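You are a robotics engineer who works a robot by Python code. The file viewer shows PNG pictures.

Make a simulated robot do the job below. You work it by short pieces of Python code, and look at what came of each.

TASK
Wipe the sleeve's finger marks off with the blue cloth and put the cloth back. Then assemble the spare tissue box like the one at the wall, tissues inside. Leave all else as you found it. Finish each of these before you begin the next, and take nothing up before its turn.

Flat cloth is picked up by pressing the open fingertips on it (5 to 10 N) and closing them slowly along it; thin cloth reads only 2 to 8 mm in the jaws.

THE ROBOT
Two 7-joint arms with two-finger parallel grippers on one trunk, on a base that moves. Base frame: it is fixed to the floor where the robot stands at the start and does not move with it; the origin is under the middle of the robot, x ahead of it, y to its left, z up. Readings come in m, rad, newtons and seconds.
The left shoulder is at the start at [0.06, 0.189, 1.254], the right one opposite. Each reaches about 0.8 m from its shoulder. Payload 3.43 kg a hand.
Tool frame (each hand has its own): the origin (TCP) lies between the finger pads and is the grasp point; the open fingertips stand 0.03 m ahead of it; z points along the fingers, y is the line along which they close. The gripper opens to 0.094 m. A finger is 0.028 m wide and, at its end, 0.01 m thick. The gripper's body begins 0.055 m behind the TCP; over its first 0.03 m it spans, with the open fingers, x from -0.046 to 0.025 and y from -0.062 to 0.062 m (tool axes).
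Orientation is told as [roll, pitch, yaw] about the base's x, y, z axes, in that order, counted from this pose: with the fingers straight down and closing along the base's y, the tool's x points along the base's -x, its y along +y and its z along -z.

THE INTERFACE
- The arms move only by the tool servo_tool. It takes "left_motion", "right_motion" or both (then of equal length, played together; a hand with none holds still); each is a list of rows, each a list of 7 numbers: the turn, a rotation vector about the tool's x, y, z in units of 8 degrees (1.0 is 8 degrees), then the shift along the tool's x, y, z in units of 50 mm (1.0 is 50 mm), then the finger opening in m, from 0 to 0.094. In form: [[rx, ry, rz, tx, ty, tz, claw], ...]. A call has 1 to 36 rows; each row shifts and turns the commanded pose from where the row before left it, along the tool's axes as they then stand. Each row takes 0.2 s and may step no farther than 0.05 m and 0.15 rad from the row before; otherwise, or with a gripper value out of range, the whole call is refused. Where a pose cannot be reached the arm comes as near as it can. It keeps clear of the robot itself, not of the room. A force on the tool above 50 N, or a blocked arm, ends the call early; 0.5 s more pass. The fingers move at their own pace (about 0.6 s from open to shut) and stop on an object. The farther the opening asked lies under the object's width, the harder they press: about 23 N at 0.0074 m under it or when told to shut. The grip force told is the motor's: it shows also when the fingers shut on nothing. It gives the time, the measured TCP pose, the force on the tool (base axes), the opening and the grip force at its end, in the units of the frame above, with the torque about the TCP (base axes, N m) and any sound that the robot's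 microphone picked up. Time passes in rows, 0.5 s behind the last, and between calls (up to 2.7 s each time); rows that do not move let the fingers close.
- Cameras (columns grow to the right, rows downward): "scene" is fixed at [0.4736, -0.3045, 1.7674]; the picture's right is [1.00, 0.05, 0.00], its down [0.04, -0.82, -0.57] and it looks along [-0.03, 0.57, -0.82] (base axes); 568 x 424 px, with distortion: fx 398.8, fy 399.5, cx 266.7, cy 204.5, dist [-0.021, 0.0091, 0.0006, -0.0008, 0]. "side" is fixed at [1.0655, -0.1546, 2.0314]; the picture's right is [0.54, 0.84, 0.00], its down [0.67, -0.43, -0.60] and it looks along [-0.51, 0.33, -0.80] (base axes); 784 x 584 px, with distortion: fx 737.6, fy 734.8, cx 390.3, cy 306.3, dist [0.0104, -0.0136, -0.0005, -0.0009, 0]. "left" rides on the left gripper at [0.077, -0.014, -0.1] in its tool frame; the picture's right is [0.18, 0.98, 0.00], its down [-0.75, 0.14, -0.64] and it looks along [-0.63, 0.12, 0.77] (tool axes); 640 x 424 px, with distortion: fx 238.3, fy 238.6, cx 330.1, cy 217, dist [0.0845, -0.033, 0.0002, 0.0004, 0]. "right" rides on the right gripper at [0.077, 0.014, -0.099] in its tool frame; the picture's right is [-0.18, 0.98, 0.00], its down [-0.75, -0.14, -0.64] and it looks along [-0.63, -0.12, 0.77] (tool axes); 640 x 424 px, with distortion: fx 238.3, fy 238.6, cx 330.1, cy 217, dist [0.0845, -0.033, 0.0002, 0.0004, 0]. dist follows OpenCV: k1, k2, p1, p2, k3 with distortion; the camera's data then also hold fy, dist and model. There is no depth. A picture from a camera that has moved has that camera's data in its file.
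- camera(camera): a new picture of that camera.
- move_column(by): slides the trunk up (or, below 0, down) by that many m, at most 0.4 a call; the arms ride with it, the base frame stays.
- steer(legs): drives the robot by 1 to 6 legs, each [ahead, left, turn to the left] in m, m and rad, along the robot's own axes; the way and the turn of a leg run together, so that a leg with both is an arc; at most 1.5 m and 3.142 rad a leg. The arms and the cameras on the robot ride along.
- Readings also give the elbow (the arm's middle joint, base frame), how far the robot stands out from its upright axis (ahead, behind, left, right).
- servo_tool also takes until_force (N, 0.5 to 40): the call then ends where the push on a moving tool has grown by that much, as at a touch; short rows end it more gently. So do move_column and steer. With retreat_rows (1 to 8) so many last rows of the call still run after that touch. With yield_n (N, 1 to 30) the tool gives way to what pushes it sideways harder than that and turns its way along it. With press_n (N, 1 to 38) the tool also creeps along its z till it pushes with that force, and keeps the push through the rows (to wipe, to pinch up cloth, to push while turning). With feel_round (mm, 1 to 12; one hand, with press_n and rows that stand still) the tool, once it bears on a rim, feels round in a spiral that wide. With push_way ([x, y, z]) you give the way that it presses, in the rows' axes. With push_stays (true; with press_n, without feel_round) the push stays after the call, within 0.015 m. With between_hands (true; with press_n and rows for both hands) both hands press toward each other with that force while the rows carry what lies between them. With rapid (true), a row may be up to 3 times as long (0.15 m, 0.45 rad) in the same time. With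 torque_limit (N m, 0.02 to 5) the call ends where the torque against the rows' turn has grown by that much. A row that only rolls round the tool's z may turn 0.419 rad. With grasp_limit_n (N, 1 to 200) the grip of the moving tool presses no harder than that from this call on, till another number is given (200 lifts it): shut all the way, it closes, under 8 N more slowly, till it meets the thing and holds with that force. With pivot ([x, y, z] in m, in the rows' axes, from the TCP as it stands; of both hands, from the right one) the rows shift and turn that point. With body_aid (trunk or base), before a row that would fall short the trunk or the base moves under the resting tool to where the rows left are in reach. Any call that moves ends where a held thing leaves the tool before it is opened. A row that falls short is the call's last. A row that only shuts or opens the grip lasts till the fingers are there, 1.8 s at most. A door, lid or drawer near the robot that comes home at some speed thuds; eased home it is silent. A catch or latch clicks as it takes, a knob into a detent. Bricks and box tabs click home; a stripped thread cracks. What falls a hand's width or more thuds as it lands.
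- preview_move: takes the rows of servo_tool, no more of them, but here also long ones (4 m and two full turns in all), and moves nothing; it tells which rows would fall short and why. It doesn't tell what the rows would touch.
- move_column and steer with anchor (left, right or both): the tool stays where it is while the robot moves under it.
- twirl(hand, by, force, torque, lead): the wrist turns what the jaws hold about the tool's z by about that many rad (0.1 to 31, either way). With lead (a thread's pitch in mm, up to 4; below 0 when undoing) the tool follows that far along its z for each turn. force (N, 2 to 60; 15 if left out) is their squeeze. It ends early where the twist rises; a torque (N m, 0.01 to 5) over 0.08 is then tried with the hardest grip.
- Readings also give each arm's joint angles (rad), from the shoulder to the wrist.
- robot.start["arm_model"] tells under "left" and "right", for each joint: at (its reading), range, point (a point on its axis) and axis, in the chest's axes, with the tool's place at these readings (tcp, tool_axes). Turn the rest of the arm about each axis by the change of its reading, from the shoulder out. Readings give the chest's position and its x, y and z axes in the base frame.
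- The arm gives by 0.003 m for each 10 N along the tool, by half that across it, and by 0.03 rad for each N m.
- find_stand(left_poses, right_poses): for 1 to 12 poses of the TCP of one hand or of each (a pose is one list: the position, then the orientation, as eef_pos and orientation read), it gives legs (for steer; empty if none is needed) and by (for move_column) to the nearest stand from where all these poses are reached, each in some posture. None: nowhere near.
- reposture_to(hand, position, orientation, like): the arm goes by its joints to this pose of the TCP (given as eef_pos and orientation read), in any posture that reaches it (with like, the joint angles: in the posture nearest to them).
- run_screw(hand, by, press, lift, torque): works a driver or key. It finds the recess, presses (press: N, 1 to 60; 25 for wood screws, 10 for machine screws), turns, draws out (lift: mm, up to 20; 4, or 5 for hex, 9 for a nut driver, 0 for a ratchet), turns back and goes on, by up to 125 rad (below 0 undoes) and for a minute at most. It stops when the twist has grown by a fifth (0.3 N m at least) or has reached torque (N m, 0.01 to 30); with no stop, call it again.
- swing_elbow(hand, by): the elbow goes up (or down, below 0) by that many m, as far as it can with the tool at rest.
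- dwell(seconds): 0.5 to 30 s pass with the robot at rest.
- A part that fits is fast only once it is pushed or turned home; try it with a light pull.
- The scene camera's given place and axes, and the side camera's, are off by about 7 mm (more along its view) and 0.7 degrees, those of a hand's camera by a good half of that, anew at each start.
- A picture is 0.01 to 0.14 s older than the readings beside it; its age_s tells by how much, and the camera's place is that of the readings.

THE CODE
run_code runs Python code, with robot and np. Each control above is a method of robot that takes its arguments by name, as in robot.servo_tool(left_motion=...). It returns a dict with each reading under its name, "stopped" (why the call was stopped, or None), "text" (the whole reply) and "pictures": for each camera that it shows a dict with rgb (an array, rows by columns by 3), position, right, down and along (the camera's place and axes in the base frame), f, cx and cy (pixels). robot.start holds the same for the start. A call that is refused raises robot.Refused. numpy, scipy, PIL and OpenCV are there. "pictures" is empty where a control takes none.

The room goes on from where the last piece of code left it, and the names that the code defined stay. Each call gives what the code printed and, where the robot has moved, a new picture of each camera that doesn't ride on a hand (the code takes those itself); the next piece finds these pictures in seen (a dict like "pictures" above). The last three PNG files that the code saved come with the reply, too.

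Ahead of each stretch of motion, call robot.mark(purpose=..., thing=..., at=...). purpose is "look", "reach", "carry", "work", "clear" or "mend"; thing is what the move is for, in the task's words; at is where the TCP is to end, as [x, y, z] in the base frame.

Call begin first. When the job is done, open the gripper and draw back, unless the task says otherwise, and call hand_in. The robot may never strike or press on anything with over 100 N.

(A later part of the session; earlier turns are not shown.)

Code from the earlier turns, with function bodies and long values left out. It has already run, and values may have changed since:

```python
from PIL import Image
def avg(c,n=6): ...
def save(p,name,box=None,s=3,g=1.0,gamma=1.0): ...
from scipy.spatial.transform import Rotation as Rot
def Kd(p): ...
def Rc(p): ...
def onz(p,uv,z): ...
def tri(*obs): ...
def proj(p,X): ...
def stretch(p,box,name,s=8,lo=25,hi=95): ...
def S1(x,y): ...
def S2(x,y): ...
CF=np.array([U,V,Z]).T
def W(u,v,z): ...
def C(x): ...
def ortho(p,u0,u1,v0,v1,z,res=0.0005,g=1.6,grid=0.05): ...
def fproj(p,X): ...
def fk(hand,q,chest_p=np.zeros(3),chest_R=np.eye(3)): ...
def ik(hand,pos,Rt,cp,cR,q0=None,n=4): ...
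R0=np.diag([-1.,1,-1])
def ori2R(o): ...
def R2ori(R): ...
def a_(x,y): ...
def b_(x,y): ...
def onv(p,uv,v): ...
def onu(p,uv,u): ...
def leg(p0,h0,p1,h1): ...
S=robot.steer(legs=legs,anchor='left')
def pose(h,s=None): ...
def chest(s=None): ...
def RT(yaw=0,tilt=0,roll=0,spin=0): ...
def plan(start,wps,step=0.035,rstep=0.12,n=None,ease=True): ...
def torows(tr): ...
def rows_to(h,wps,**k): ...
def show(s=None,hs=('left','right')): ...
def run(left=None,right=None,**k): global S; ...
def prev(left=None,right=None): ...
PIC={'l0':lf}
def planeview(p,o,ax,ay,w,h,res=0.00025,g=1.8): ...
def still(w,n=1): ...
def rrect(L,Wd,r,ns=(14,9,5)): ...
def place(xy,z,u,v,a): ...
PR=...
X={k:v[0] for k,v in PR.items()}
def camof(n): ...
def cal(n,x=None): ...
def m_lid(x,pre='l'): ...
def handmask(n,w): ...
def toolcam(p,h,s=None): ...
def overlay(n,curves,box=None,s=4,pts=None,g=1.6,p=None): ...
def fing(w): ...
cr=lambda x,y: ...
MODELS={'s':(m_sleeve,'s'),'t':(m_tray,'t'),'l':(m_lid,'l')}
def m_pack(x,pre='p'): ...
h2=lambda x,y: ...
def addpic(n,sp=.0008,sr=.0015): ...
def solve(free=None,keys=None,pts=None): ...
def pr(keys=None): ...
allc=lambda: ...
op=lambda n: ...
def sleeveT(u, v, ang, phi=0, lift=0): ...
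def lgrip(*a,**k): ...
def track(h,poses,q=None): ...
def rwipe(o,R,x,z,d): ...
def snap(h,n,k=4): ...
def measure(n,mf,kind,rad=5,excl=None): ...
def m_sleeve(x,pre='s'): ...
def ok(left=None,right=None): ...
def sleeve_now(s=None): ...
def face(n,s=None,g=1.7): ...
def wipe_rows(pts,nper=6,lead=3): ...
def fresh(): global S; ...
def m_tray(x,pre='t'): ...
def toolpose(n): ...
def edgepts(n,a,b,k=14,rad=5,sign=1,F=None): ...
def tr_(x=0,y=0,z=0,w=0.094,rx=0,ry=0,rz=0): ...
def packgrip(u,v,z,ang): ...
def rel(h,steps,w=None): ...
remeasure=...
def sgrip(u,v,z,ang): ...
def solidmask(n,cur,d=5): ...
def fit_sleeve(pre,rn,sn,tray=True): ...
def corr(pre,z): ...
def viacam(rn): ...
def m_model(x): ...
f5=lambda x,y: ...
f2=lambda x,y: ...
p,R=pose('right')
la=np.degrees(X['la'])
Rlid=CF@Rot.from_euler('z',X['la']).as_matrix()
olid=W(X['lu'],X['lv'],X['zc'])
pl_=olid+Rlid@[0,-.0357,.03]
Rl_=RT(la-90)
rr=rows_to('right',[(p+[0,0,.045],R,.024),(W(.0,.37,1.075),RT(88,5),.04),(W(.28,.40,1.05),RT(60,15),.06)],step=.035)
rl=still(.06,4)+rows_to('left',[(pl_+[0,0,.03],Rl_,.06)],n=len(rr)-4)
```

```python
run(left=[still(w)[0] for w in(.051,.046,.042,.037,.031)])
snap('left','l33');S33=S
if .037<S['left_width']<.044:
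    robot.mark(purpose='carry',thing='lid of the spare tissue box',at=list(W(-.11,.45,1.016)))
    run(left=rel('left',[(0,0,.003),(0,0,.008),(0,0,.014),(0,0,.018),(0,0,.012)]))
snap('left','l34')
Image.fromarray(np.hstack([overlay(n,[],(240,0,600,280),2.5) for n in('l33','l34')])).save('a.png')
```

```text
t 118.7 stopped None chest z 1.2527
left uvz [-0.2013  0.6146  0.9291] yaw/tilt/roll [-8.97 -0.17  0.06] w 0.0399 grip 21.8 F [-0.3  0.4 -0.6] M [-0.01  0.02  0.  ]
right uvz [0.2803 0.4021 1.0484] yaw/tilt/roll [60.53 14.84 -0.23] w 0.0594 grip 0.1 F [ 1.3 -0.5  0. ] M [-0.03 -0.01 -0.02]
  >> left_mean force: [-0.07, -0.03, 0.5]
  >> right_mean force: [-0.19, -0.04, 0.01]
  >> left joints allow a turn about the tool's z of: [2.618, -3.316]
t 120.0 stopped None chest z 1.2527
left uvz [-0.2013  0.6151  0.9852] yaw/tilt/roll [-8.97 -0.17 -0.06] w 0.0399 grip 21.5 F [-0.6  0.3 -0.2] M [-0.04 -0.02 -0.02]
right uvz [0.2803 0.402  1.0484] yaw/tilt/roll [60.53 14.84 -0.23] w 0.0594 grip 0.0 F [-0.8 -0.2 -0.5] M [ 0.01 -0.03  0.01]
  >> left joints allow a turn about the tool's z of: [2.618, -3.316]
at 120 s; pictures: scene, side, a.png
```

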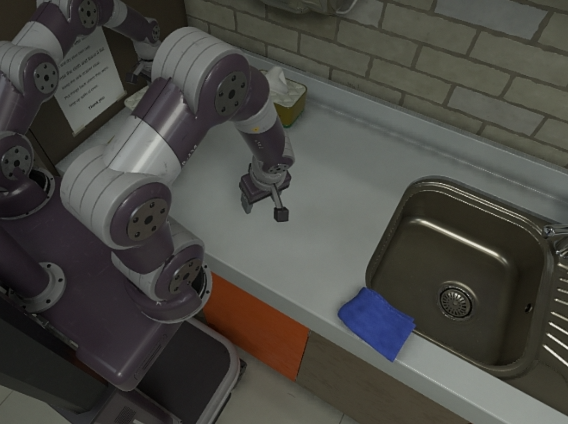

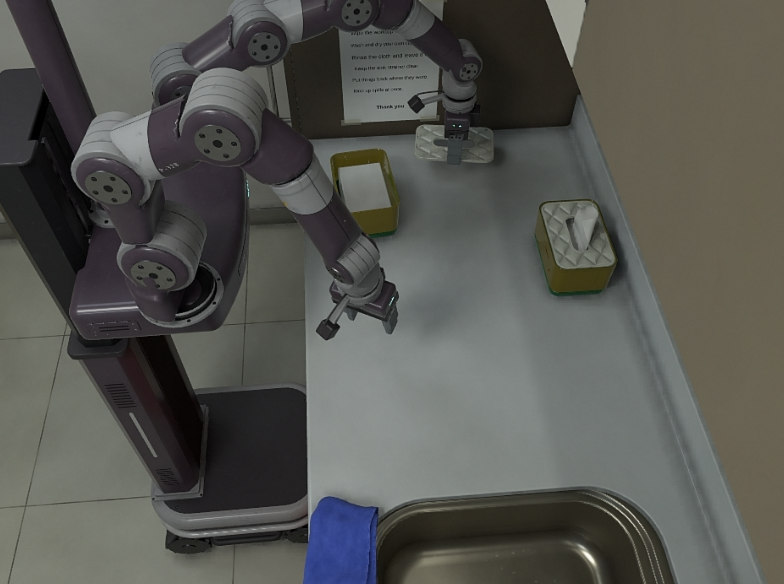

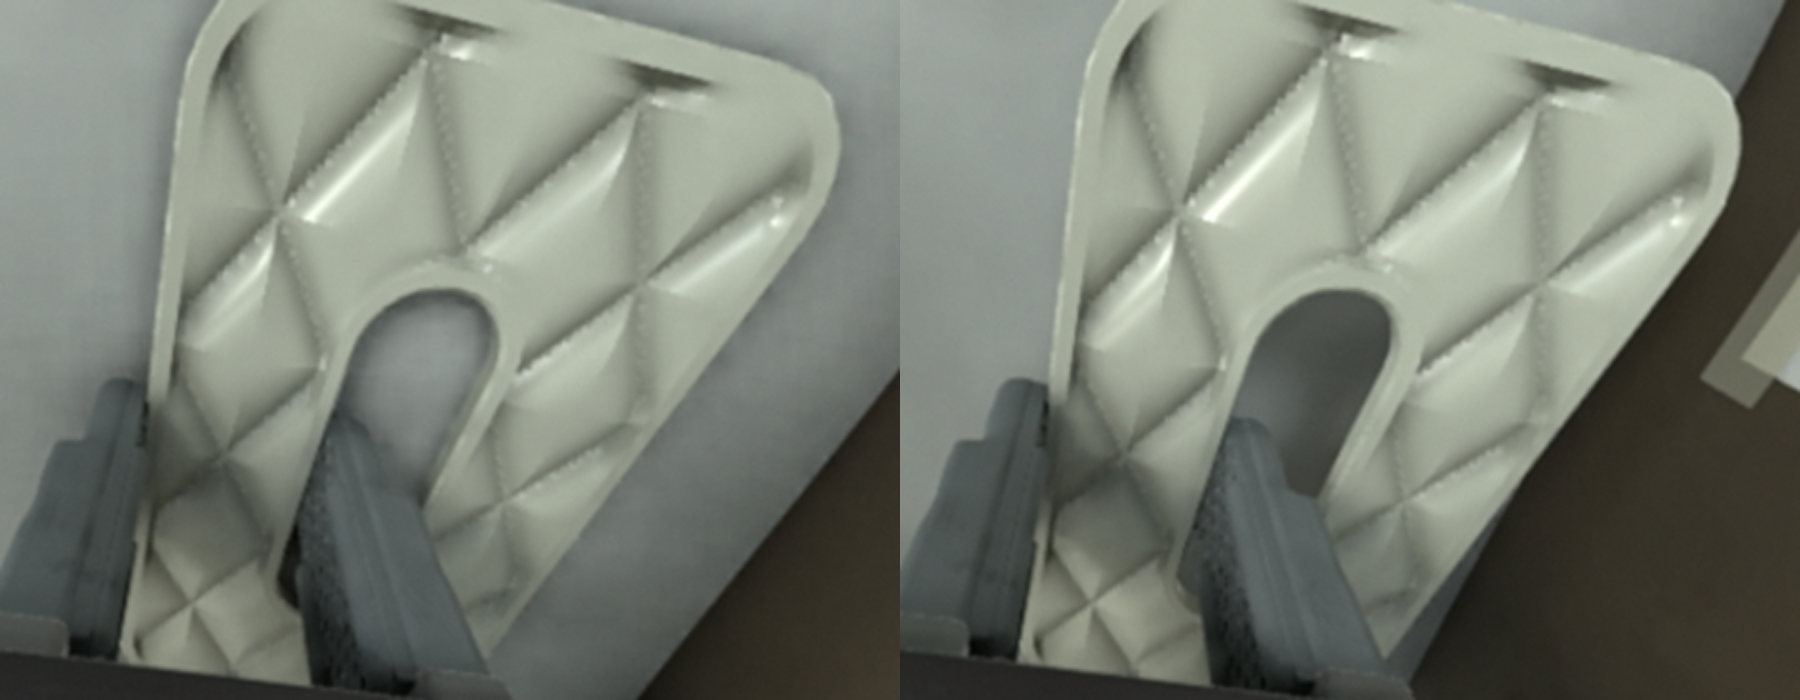

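```python
snap('side','sd34')
PR.update({'bu':(X['tu'],.002),'bv':(X['tv']-.001,.002),'ba':(X['ta'],.01),'bz':(.9162,.0005)})
for k in PR: X.setdefault(k,PR[k][0])
def m_box(x):
    s=m_sleeve(x,'b')[0];return [s[0],s[1],s[2]],True
MODELS['b']=(m_box,'s')
for rad in[3,2]:
    remeasure([('sd34','b')],rad);rep,sg=solve(['bu','bv','ba','bz'],[('sd34','b')],[])
rep();print([(k,round(X[k],4),round(sg[k],4)) for k in sg])
# lid in the hand, from the picture taken as it lay gripped on the counter
for k,v in dict(lL=.170,lW=.110,kW=.030,kL=.0915,lh=.0045,lr=.020).items(): X[k]=v;PR[k]=(v,.0006)
PR.update({'gu':(X['lu'],.003),'gv':(X['lv'],.003),'ga':(X['la']+.01,.02)})
for k in PR: X.setdefault(k,PR[k][0])
MODELS['g']=(lambda x:m_lid(x,'g'),'l')
for rad in[5,3,2]:
    remeasure([('l33','g')],rad);rep,sg=solve(['gu','gv','ga','kL','lr','kW']+[k for k in PR if k.startswith('l33_')],[('l33','g')],[])
rep();print([(k,round(float(X[k]),4)) for k in sg])
tp,tR=toolpose('l33');Rl0=CF@Rot.from_euler('z',X['ga']).as_matrix();ol0=W(X['gu'],X['gv'],X['zc'])
lp=Rl0.T@(tp-ol0);lR=Rl0.T@tR;print(lp,Rot.from_matrix(lR@R0).as_euler('xyz',degrees=True))
def lidgrip(u,v,z,ang):
    Rk=CF@Rot.from_euler('z',np.radians(ang)).as_matrix();return W(u,v,z)+Rk@lp,Rk@lR
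ba=np.degrees(X['ba']);ga=np.degrees(X['ga']);ZR=X['bz']+X['sh']
wl=[(*lidgrip(X['gu']+.012,X['gv']-.015,1.005,ga-7),.031),(*lidgrip(X['bu']-.012,X['bv']+.018,1.012,ba+6),.031),(*lidgrip(X['bu'],X['bv'],ZR+.008,ba),.031)]
rows=rows_to('left',wl,step=.025,rstep=.11)+still(.031,2)
if ok(left=rows):
    robot.mark(purpose='carry',thing='lid of the spare tissue box',at=list(lidgrip(X['bu'],X['bv'],ZR,ba)[0]))
    run(left=rows);print(C(wl[-1][0]))
    snap('left','l35',8);snap('side','sd35')
    def lidnow(n):
        tp,tR=toolpose(n);Rk=tR@lR.T;o=tp-Rk@lp
        return o,Rk,[o+np.c_[c,np.full(66,X['lh'])]@Rk.T for c in(rrect(X['lL'],X['lW'],X['lr']),rrect(X['kL'],X['kW'],X['kW']/2-1e-4))]
    Image.fromarray(overlay('l35',m_box(X)[0][1:]+lidnow('l35')[2],(240,0,620,290),4)).save('a.png');Image.fromarray(overlay('sd35',[],(300,110,430,250),7)).save('b.png')
```

```text
sd34 b 42 med 0.13; [('bu', np.float64(-0.1064), np.float64(0.0008)), ('bv', np.float64(0.4145), np.float64(0.0004)), ('ba', np.float64(0.1087), np.float64(0.0068)), ('bz', np.float64(0.9162), np.float64(0.0005))]
l33 g 40 med 0.19; [('gu', -0.2347), ('gv', 0.6197), ('ga', 1.4087), ('kL', 0.0921), ('lr', 0.0205), ('kW', 0.0299), ('l33_p0', 0.0001), ('l33_r0', 0.0002), ('l33_p1', 0.0002), ('l33_r1', -0.0), ('l33_p2', -0.0002), ('l33_r2', -0.0001)]
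[-0.0008 -0.0347  0.0296] [ 0.1462 -0.0745  0.3925]
every row is in reach
t 124.0 stopped None chest z 1.2522
left uvz [-0.1042  0.3802  1.0237] yaw/tilt/roll [-83.86  -0.11   0.06] w 0.0399 grip 21.5 F [-0.3 -0.7 -0.7] M [-0.01 -0.02  0.03]
right uvz [0.2807 0.4022 1.0483] yaw/tilt/roll [60.53 14.84 -0.23] w 0.0594 grip 0.1 F [0.8 0.2 0.4] M [ 0.01 -0.03 -0.02]
  >> left_mean force: [-0.21, 0.09, -0.48]
  >> right_mean force: [0.19, -0.12, -0.02]
  >> left joints allow a turn about the tool's z of: [1.396, -4.538]
[-0.1034  0.3799  1.0228]
at 124 s; pictures: scene, side, a.png, b.png
```

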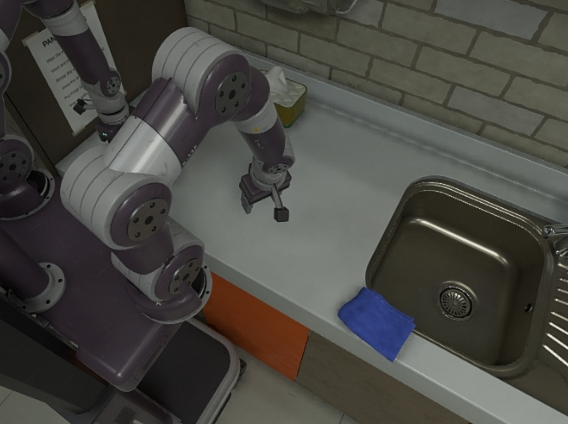

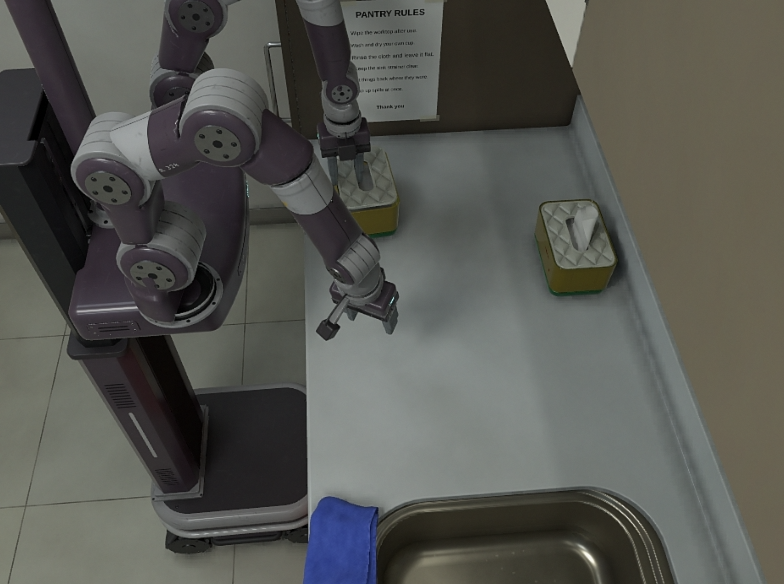

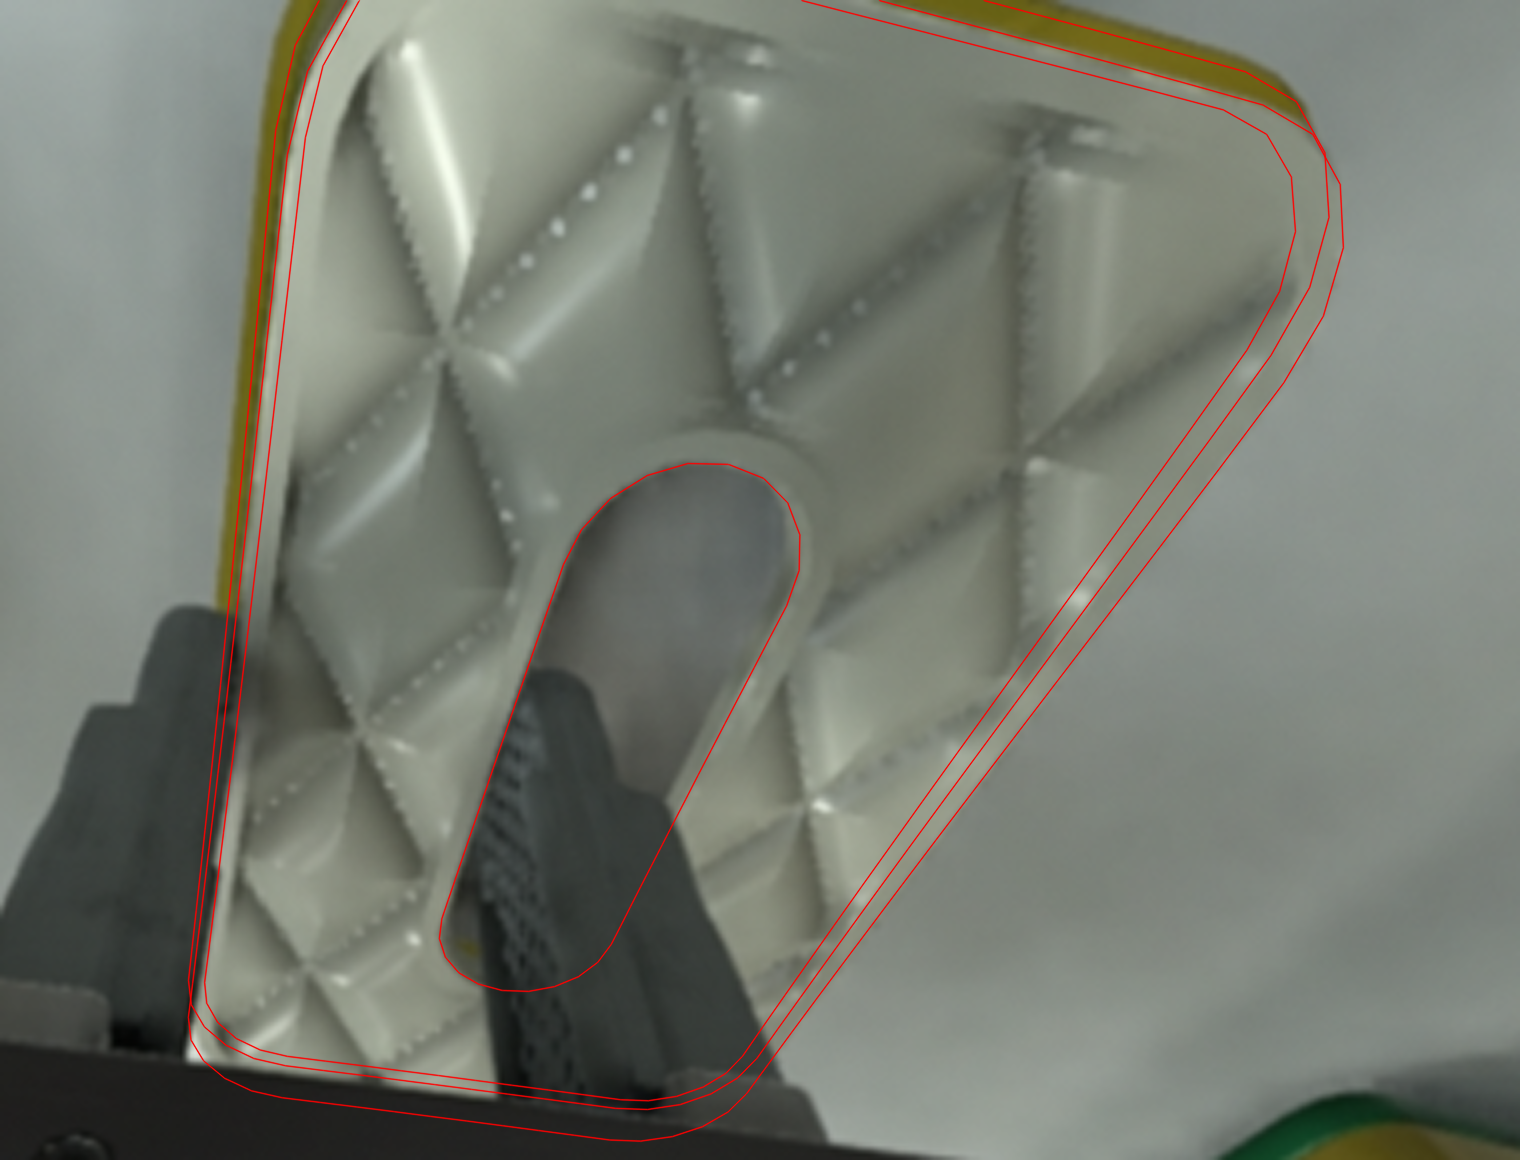

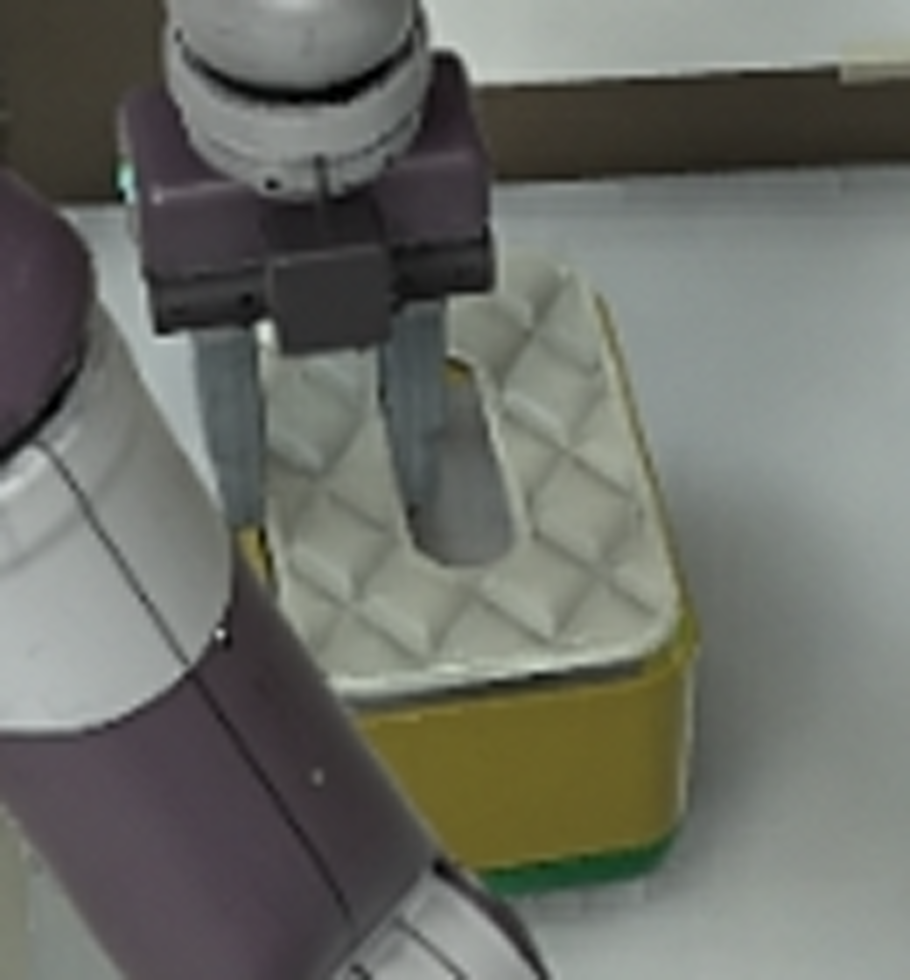

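```python
def lidgaps(n):
    o,Rk,_=lidnow(n);p=cal(n);G=p['rgb'].astype(float);res={}
    for nm,a,b,ax in[('side',(-.062,-.0599),(-.018,-.0599),1),('end',(-.0895,.012),(-.0895,.036),0)]:
        A_=o+Rk@[*a,0];B_=o+Rk@[*b,0];A_[2]=B_[2]=ZR
        off=Rk[:,ax]*-.0012
        q=np.array([Rk.T@(onz(p,e,ZR)-o) for e in edgepts(n,A_+off,B_+off,10,3.5,F=G[...,2]) if e[1]>2]);res[nm]=q
        print(nm,'rim outer',q[:,ax].round(4),'at',q[:,1-ax].round(3))
    for nm,a,b,ax in[('side',(-.062,-.055),(-.018,-.055),1),('end',(-.085,.008),(-.085,.034),0),('far',(-.062,.055),(.03,.055),1)]:
        A_=o+Rk@[*a,X['lh']];B_=o+Rk@[*b,X['lh']]
        q=np.array([Rk.T@(onz(p,e,o[2]+X['lh'])-o) for e in edgepts(n,A_,B_,10,3,F=G[...,2]) if e[1]>2]);print(nm,'lid edge',q[:,ax].round(4))
    print('lid',C(o),'above rim',o[2]-ZR,Rot.from_matrix(CF.T@Rk).as_euler('ZYX',degrees=True))
lidgaps('l35')
PR.update({'cu':(X['bu'],.003),'cv':(X['bv'],.003),'ca':(X['ba'],.01),'cz':(X['bz'],.0005)})
for k in PR: X.setdefault(k,PR[k][0])
MODELS['c']=(lambda x:(m_sleeve(x,'c')[0][:3],True),'s')
def boxrel(n):
    for rad in[6,3,2]:
        remeasure([(n,'c')],rad);rep,sg=solve(['cu','cv','ca'],[(n,'c')],[])
    rep();o,Rk,_=lidnow(n);d=np.array([X['cu'],X['cv'],ZR])-C(o);dy=np.degrees(X['ca'])-Rot.from_matrix(CF.T@Rk).as_euler('ZYX',degrees=True)[0];print('box minus lid',d,dy,sg);return d,dy
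d,dy=boxrel('l35')
Image.fromarray(overlay('l35',[],(285,0,590,110),5)).save('a.png')
```

```text
side rim outer [-0.06   -0.0599 -0.0599 -0.0598 -0.0598 -0.0598 -0.0597 -0.0597 -0.0597 -0.0596] at [-0.058 -0.054 -0.05  -0.046 -0.042 -0.038 -0.034 -0.03  -0.026 -0.023]
end rim outer [-0.0899 -0.0899 -0.0899 -0.0899 -0.0899] at [0.025 0.027 0.03  0.032 0.034]
side lid edge [-0.055  -0.055  -0.055  -0.055  -0.055  -0.055  -0.055  -0.0549 -0.0549 -0.055 ]
end lid edge [-0.0851 -0.0851 -0.0852 -0.0852 -0.0851 -0.0851 -0.0851 -0.0851 -0.0851 -0.0852]
far lid edge [0.0552 0.0554 0.0554 0.0547 0.0548 0.055  0.055  0.0551 0.0549 0.0563]
lid [-0.1075  0.4114  0.9937] above rim 0.008487970791926869 [5.9615 0.0512 0.0222]
l35 c 11 med 0.16; box minus lid [ 0.0002  0.0013 -0.0085] 0.10325738639490467 {'cu': np.float64(0.00022353925692937936), 'cv': np.float64(0.0003778611219061527), 'ca': np.float64(0.007332846074141291)}
at 124 s; pictures: a.png
```

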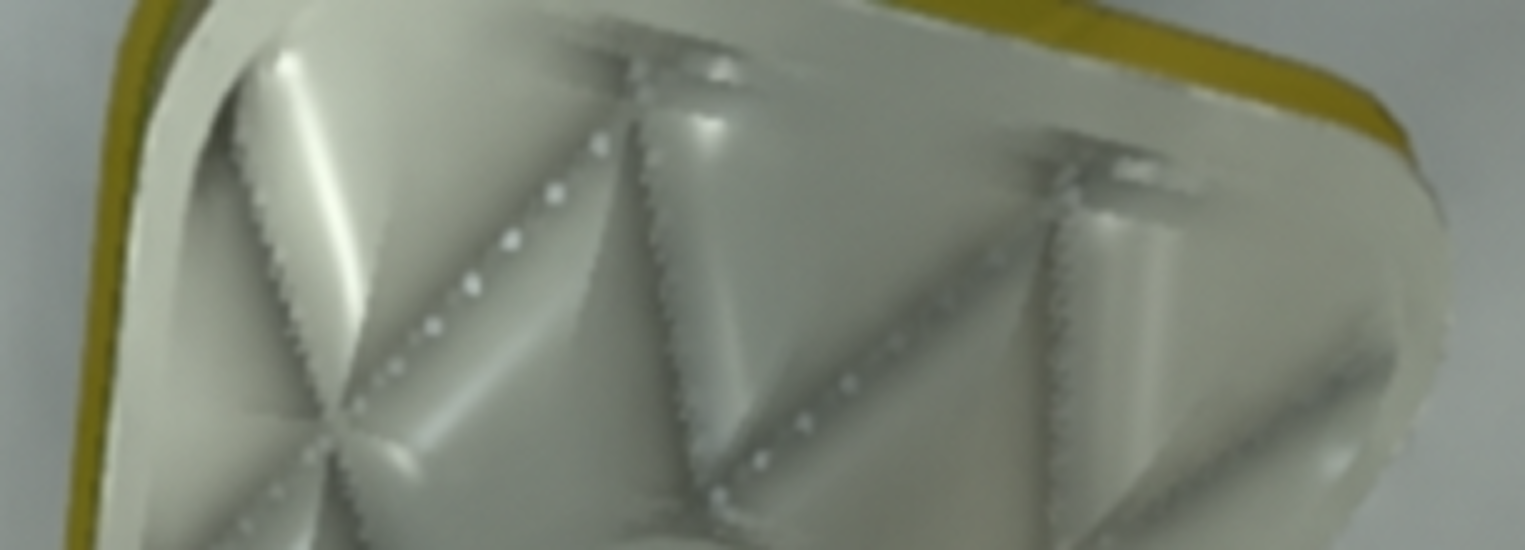

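```python
p,R=pose('left');Rk=R@lR.T;o=p-Rk@lp;piv=o+Rk@[0,-.056,0]
D=Rot.from_euler('z',.25,degrees=True).as_matrix();D2=Rot.from_rotvec(Rk[:,0]*np.radians(-2.3)).as_matrix()
p1=o+D@(piv+D2@(p-piv)-o)+W(0,.0007,0)
rows=rows_to('left',[(p1-[0,0,.002],D@D2@R,.031),(p1-[0,0,.0125],D@D2@R,.031)],step=.001,rstep=.015,ease=False)
run(left=rows,until_force=3)
snap('left','l36',8);snap('side','sd36');lidgaps('l36')
Image.fromarray(overlay('l36',[],(240,0,620,290),4)).save('a.png');Image.fromarray(overlay('sd36',[],(300,110,430,250),7)).save('b.png')
```

```text
t 126.1 stopped stopped in row 8 (left hand): the force on the tool changed by as much as was asked; the commanded pose now lies on the row's line, as far along as the tool got chest z 1.2521
left uvz [-0.1049  0.38    1.0192] yaw/tilt/roll [-83.69   0.11  -1.89] w 0.0399 grip 21.5 F [-0.8  0.  -1. ] M [-0.05  0.02  0.01]
right uvz [0.2806 0.4023 1.0483] yaw/tilt/roll [60.53 14.84 -0.23] w 0.0594 grip 0.2 F [ 0.9 -0.3 -0.7] M [-0.02 -0.    0.01]
  >> left joints allow a turn about the tool's z of: [1.396, -4.538]
  >> stopped in row 8 (left hand): the force on the tool changed by as much as was asked; the commanded pose now lies on the row's line, as far along as the tool got
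side rim outer [-0.0598 -0.0598 -0.0597 -0.0597 -0.0597 -0.0597 -0.0597 -0.0596 -0.0597 -0.0596] at [-0.058 -0.054 -0.05  -0.046 -0.042 -0.038 -0.034 -0.03  -0.026 -0.023]
end rim outer [-0.0902 -0.0906 -0.091 ] at [0.027 0.032 0.034]
side lid edge [-0.0551 -0.0551 -0.0551 -0.0551 -0.0551 -0.0551 -0.0551 -0.0552 -0.0552 -0.0552]
end lid edge [-0.085  -0.085  -0.085  -0.0852 -0.0852 -0.0852 -0.0852 -0.0852 -0.0852 -0.0852]
far lid edge [0.0536 0.0535 0.0533 0.0533 0.0532 0.0533 0.0534 0.0534 0.0533 0.0547]
lid [-0.1075  0.4137  0.9881] above rim 0.0029368860579664924 [ 6.0758 -0.1424 -1.9277]
at 126 s; pictures: scene, side, a.png, b.png
```

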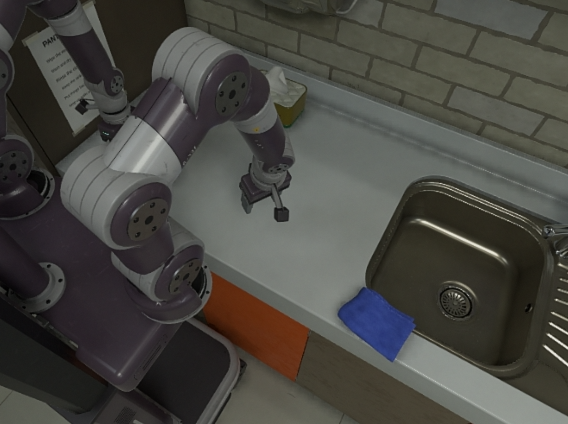

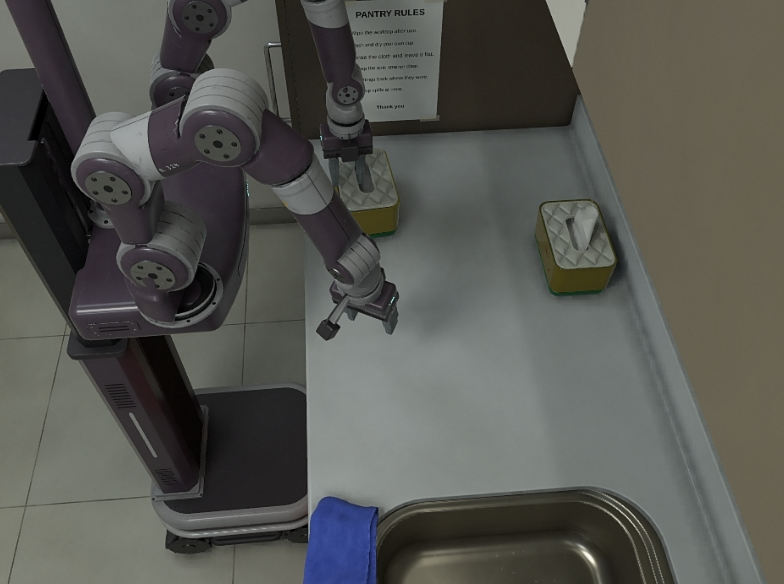

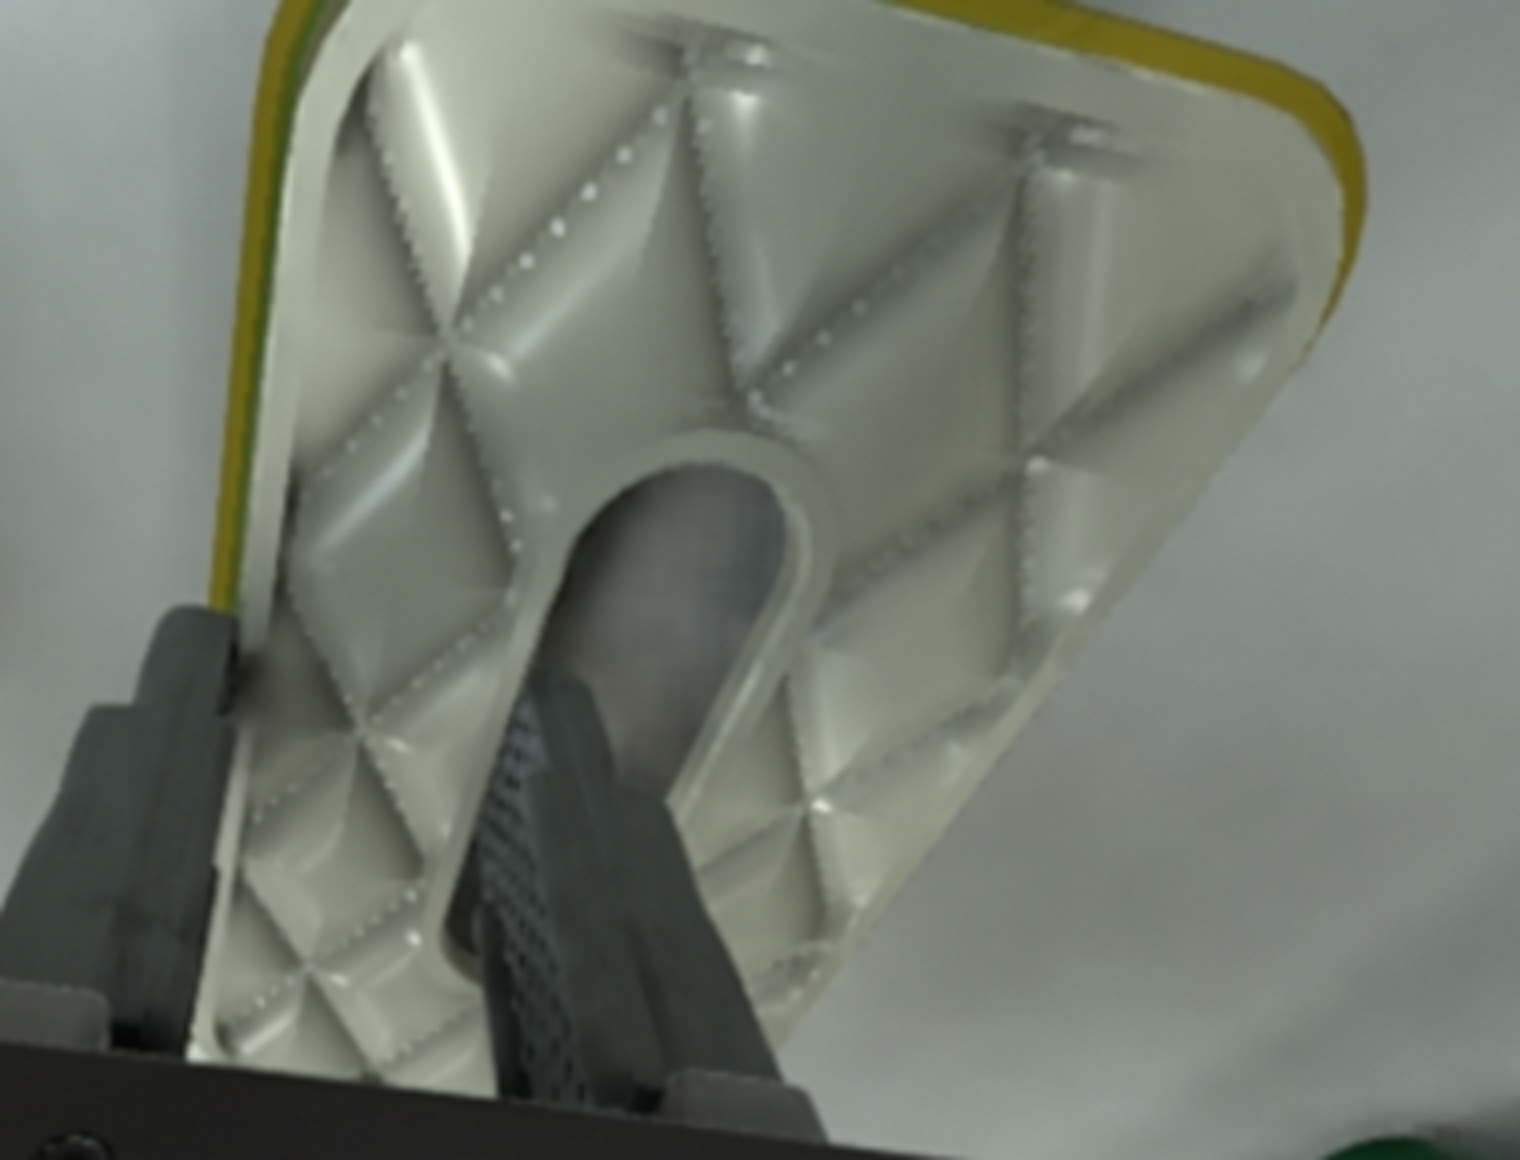

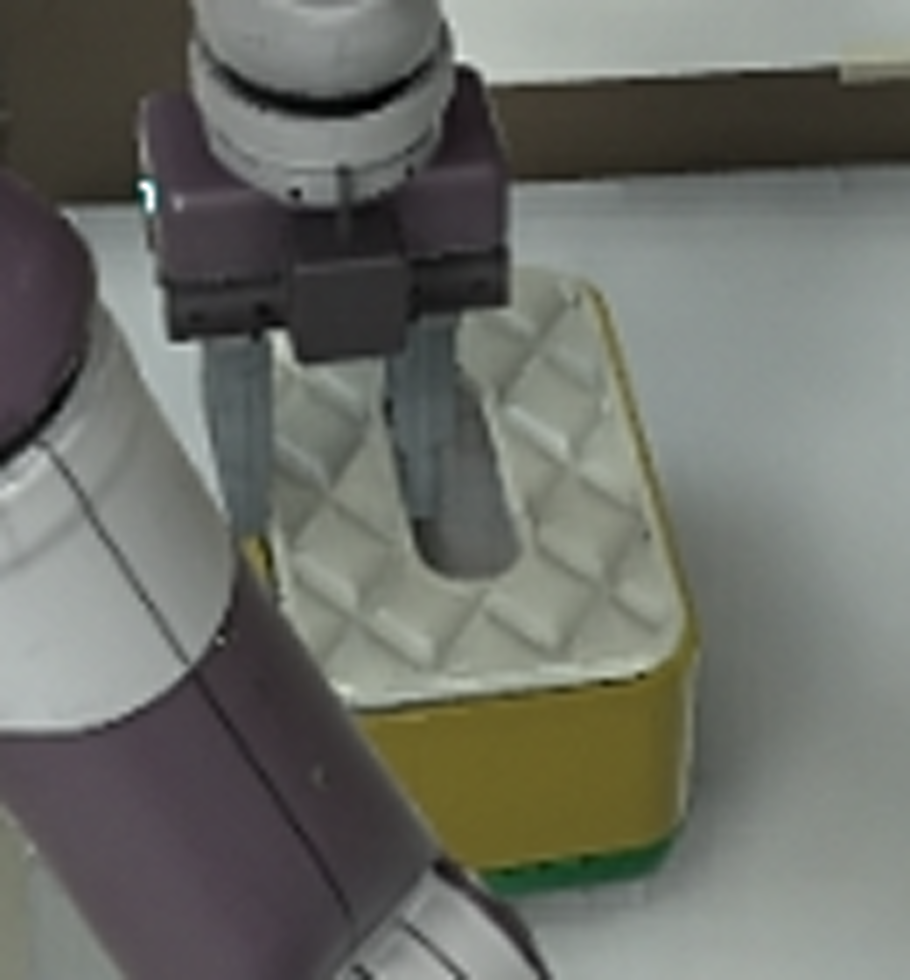

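```python
run(left=rel('left',[(0,0,-.0007)]*3)+still(.031,3))
snap('left','l37',8);snap('side','sd37');lidgaps('l37')
Image.fromarray(overlay('l37',[],(240,0,620,290),4)).save('a.png');Image.fromarray(overlay('sd37',[],(330,135,410,225),12)).save('b.png')
```

```text
t 127.3 stopped None chest z 1.2522
left uvz [-0.1042  0.3811  1.0161] yaw/tilt/roll [-83.74   0.11  -1.83] w 0.0399 grip 21.7 F [ 0.5  0.4 -0.1] M [ 0.    0.01 -0.01]
right uvz [0.2806 0.4023 1.0483] yaw/tilt/roll [60.53 14.84 -0.23] w 0.0594 grip 0.1 F [-0.2  0.1  0.6] M [-0.01  0.03  0.01]
  >> left_mean force: [0.13, 0.12, -0.43]
  >> right_mean force: [0.1, 0.01, -0.06]
  >> left joints allow a turn about the tool's z of: [1.396, -4.538]
side rim outer [-0.0599 -0.0598 -0.0598 -0.0598 -0.0598 -0.0598 -0.0597 -0.0597 -0.0597 -0.0596] at [-0.058 -0.054 -0.05  -0.046 -0.042 -0.038 -0.034 -0.03  -0.026 -0.023]
end rim outer [-0.09   -0.0905 -0.0906 -0.0905] at [0.025 0.027 0.029 0.034]
side lid edge [-0.0551 -0.0551 -0.0551 -0.0551 -0.0551 -0.0551 -0.0551 -0.0551 -0.0551 -0.0552]
end lid edge [-0.085  -0.085  -0.0851 -0.0852 -0.0852 -0.0852 -0.0852 -0.0852 -0.0852 -0.0852]
far lid edge [0.0534 0.0534 0.0535 0.0535 0.0535 0.0535 0.0535 0.0535 0.0535 0.0551]
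lid [-0.1081  0.4142  0.9853] above rim 0.0001358199209886557 [ 6.0451 -0.1455 -1.8086]
at 127 s; pictures: scene, side, a.png, b.png
```

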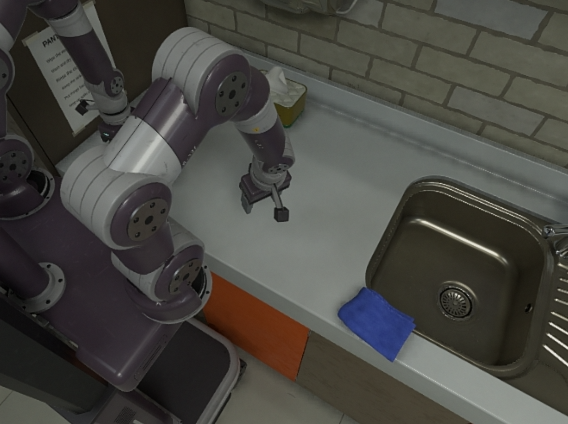

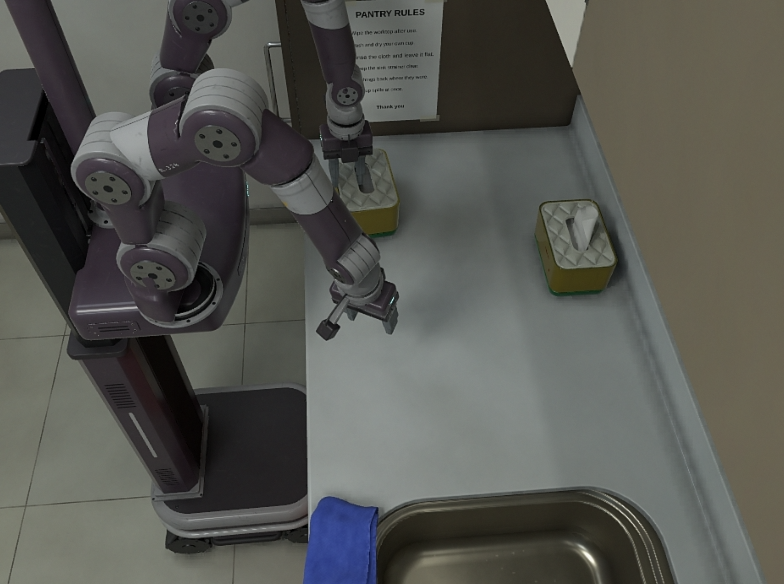

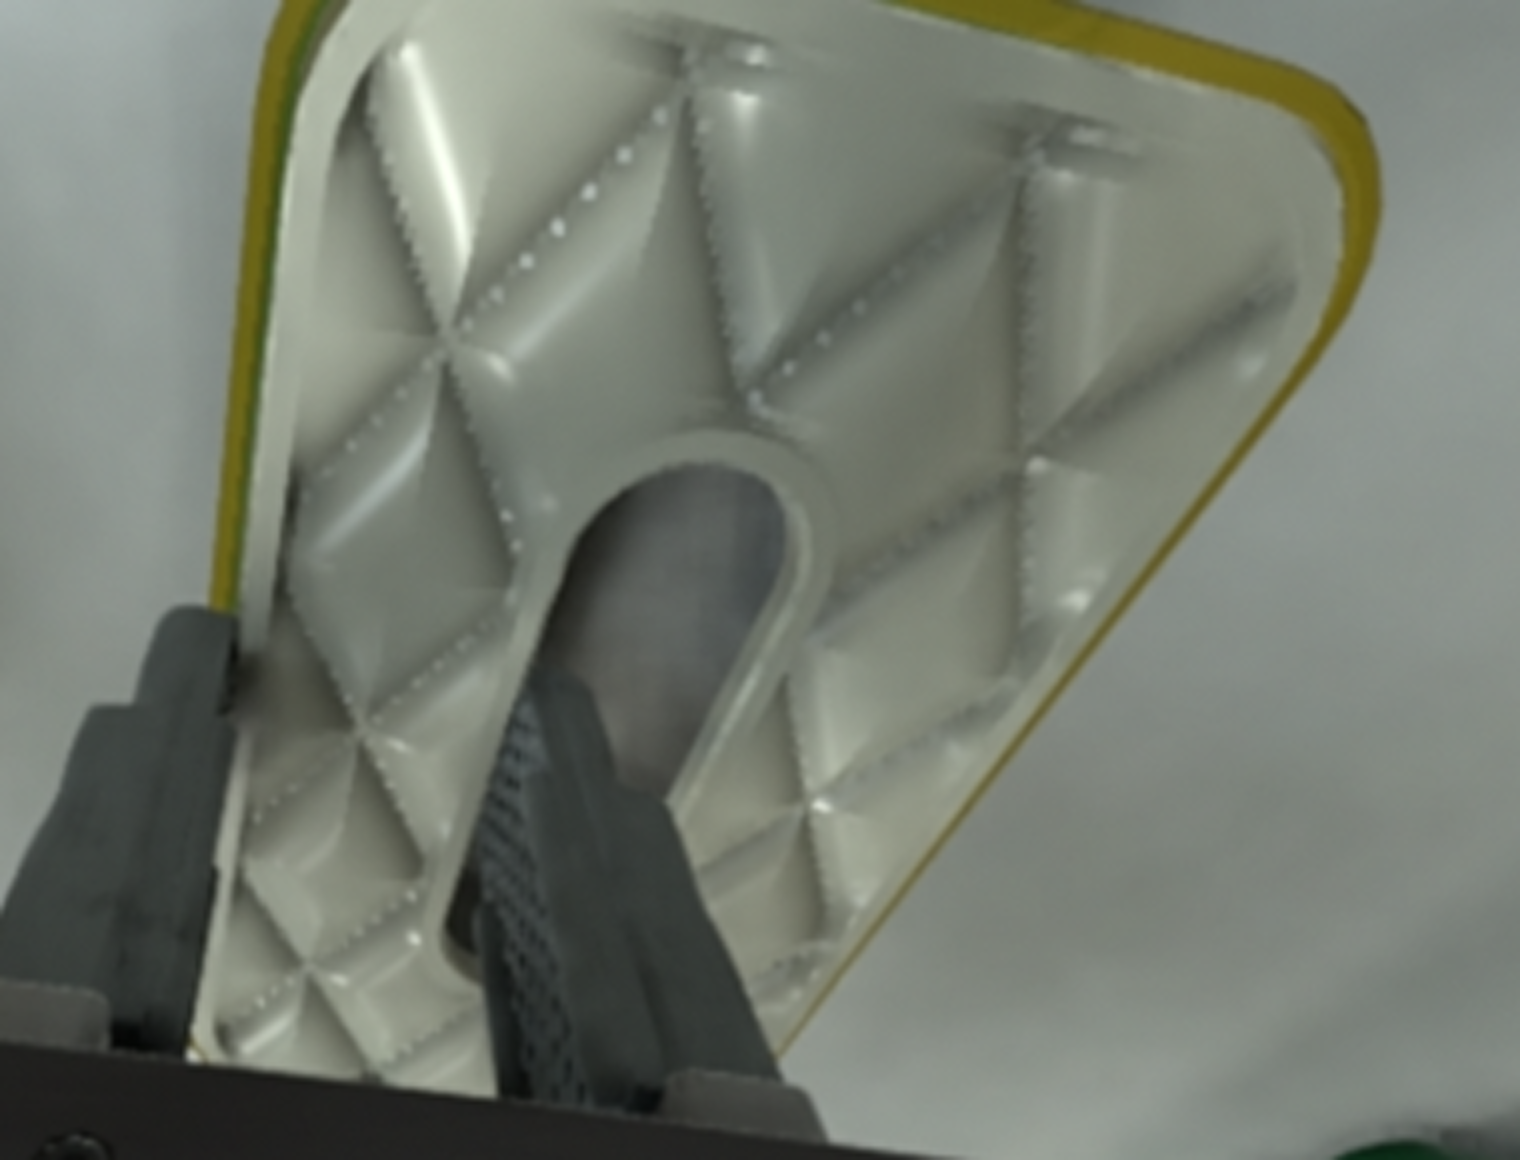

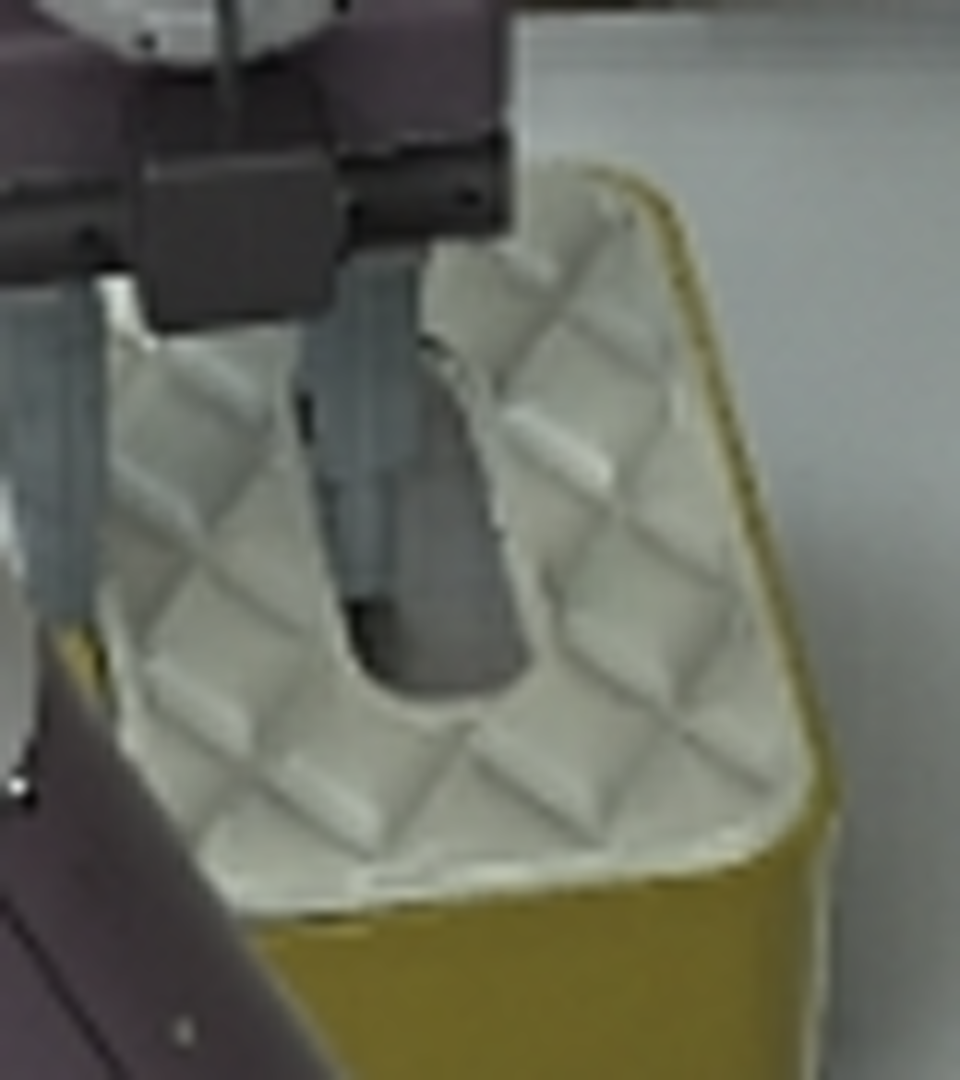

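```python
run(left=rel('left',[(-.0003,0,-.0008),(0,0,-.0007),(0,0,0),(0,0,0,.039),(0,0,0,.046),(0,0,0,.053)]))
snap('left','l38',8);snap('side','sd38')
Image.fromarray(overlay('l38',[],(240,0,620,290),4)).save('a.png');Image.fromarray(overlay('sd38',[],(330,135,410,225),12)).save('b.png')
```

```text
t 129.2 stopped None chest z 1.2522
left uvz [-0.1046  0.3804  1.0155] yaw/tilt/roll [-83.8   -0.17  -1.83] w 0.0538 grip 0.0 F [ 0.7 -0.7  0.5] M [ 0.01 -0.03  0.  ]
right uvz [0.2806 0.4023 1.0483] yaw/tilt/roll [60.53 14.84 -0.23] w 0.0594 grip 0.1 F [-0.9 -0.4  0.1] M [-0.01 -0.   -0.01]
  >> left_mean force: [0.09, -0.09, 0.59]
  >> right_mean force: [-0.13, 0.02, 0.04]
  >> left joints allow a turn about the tool's z of: [1.396, -4.538]
at 129 s; pictures: scene, side, a.png, b.png
```

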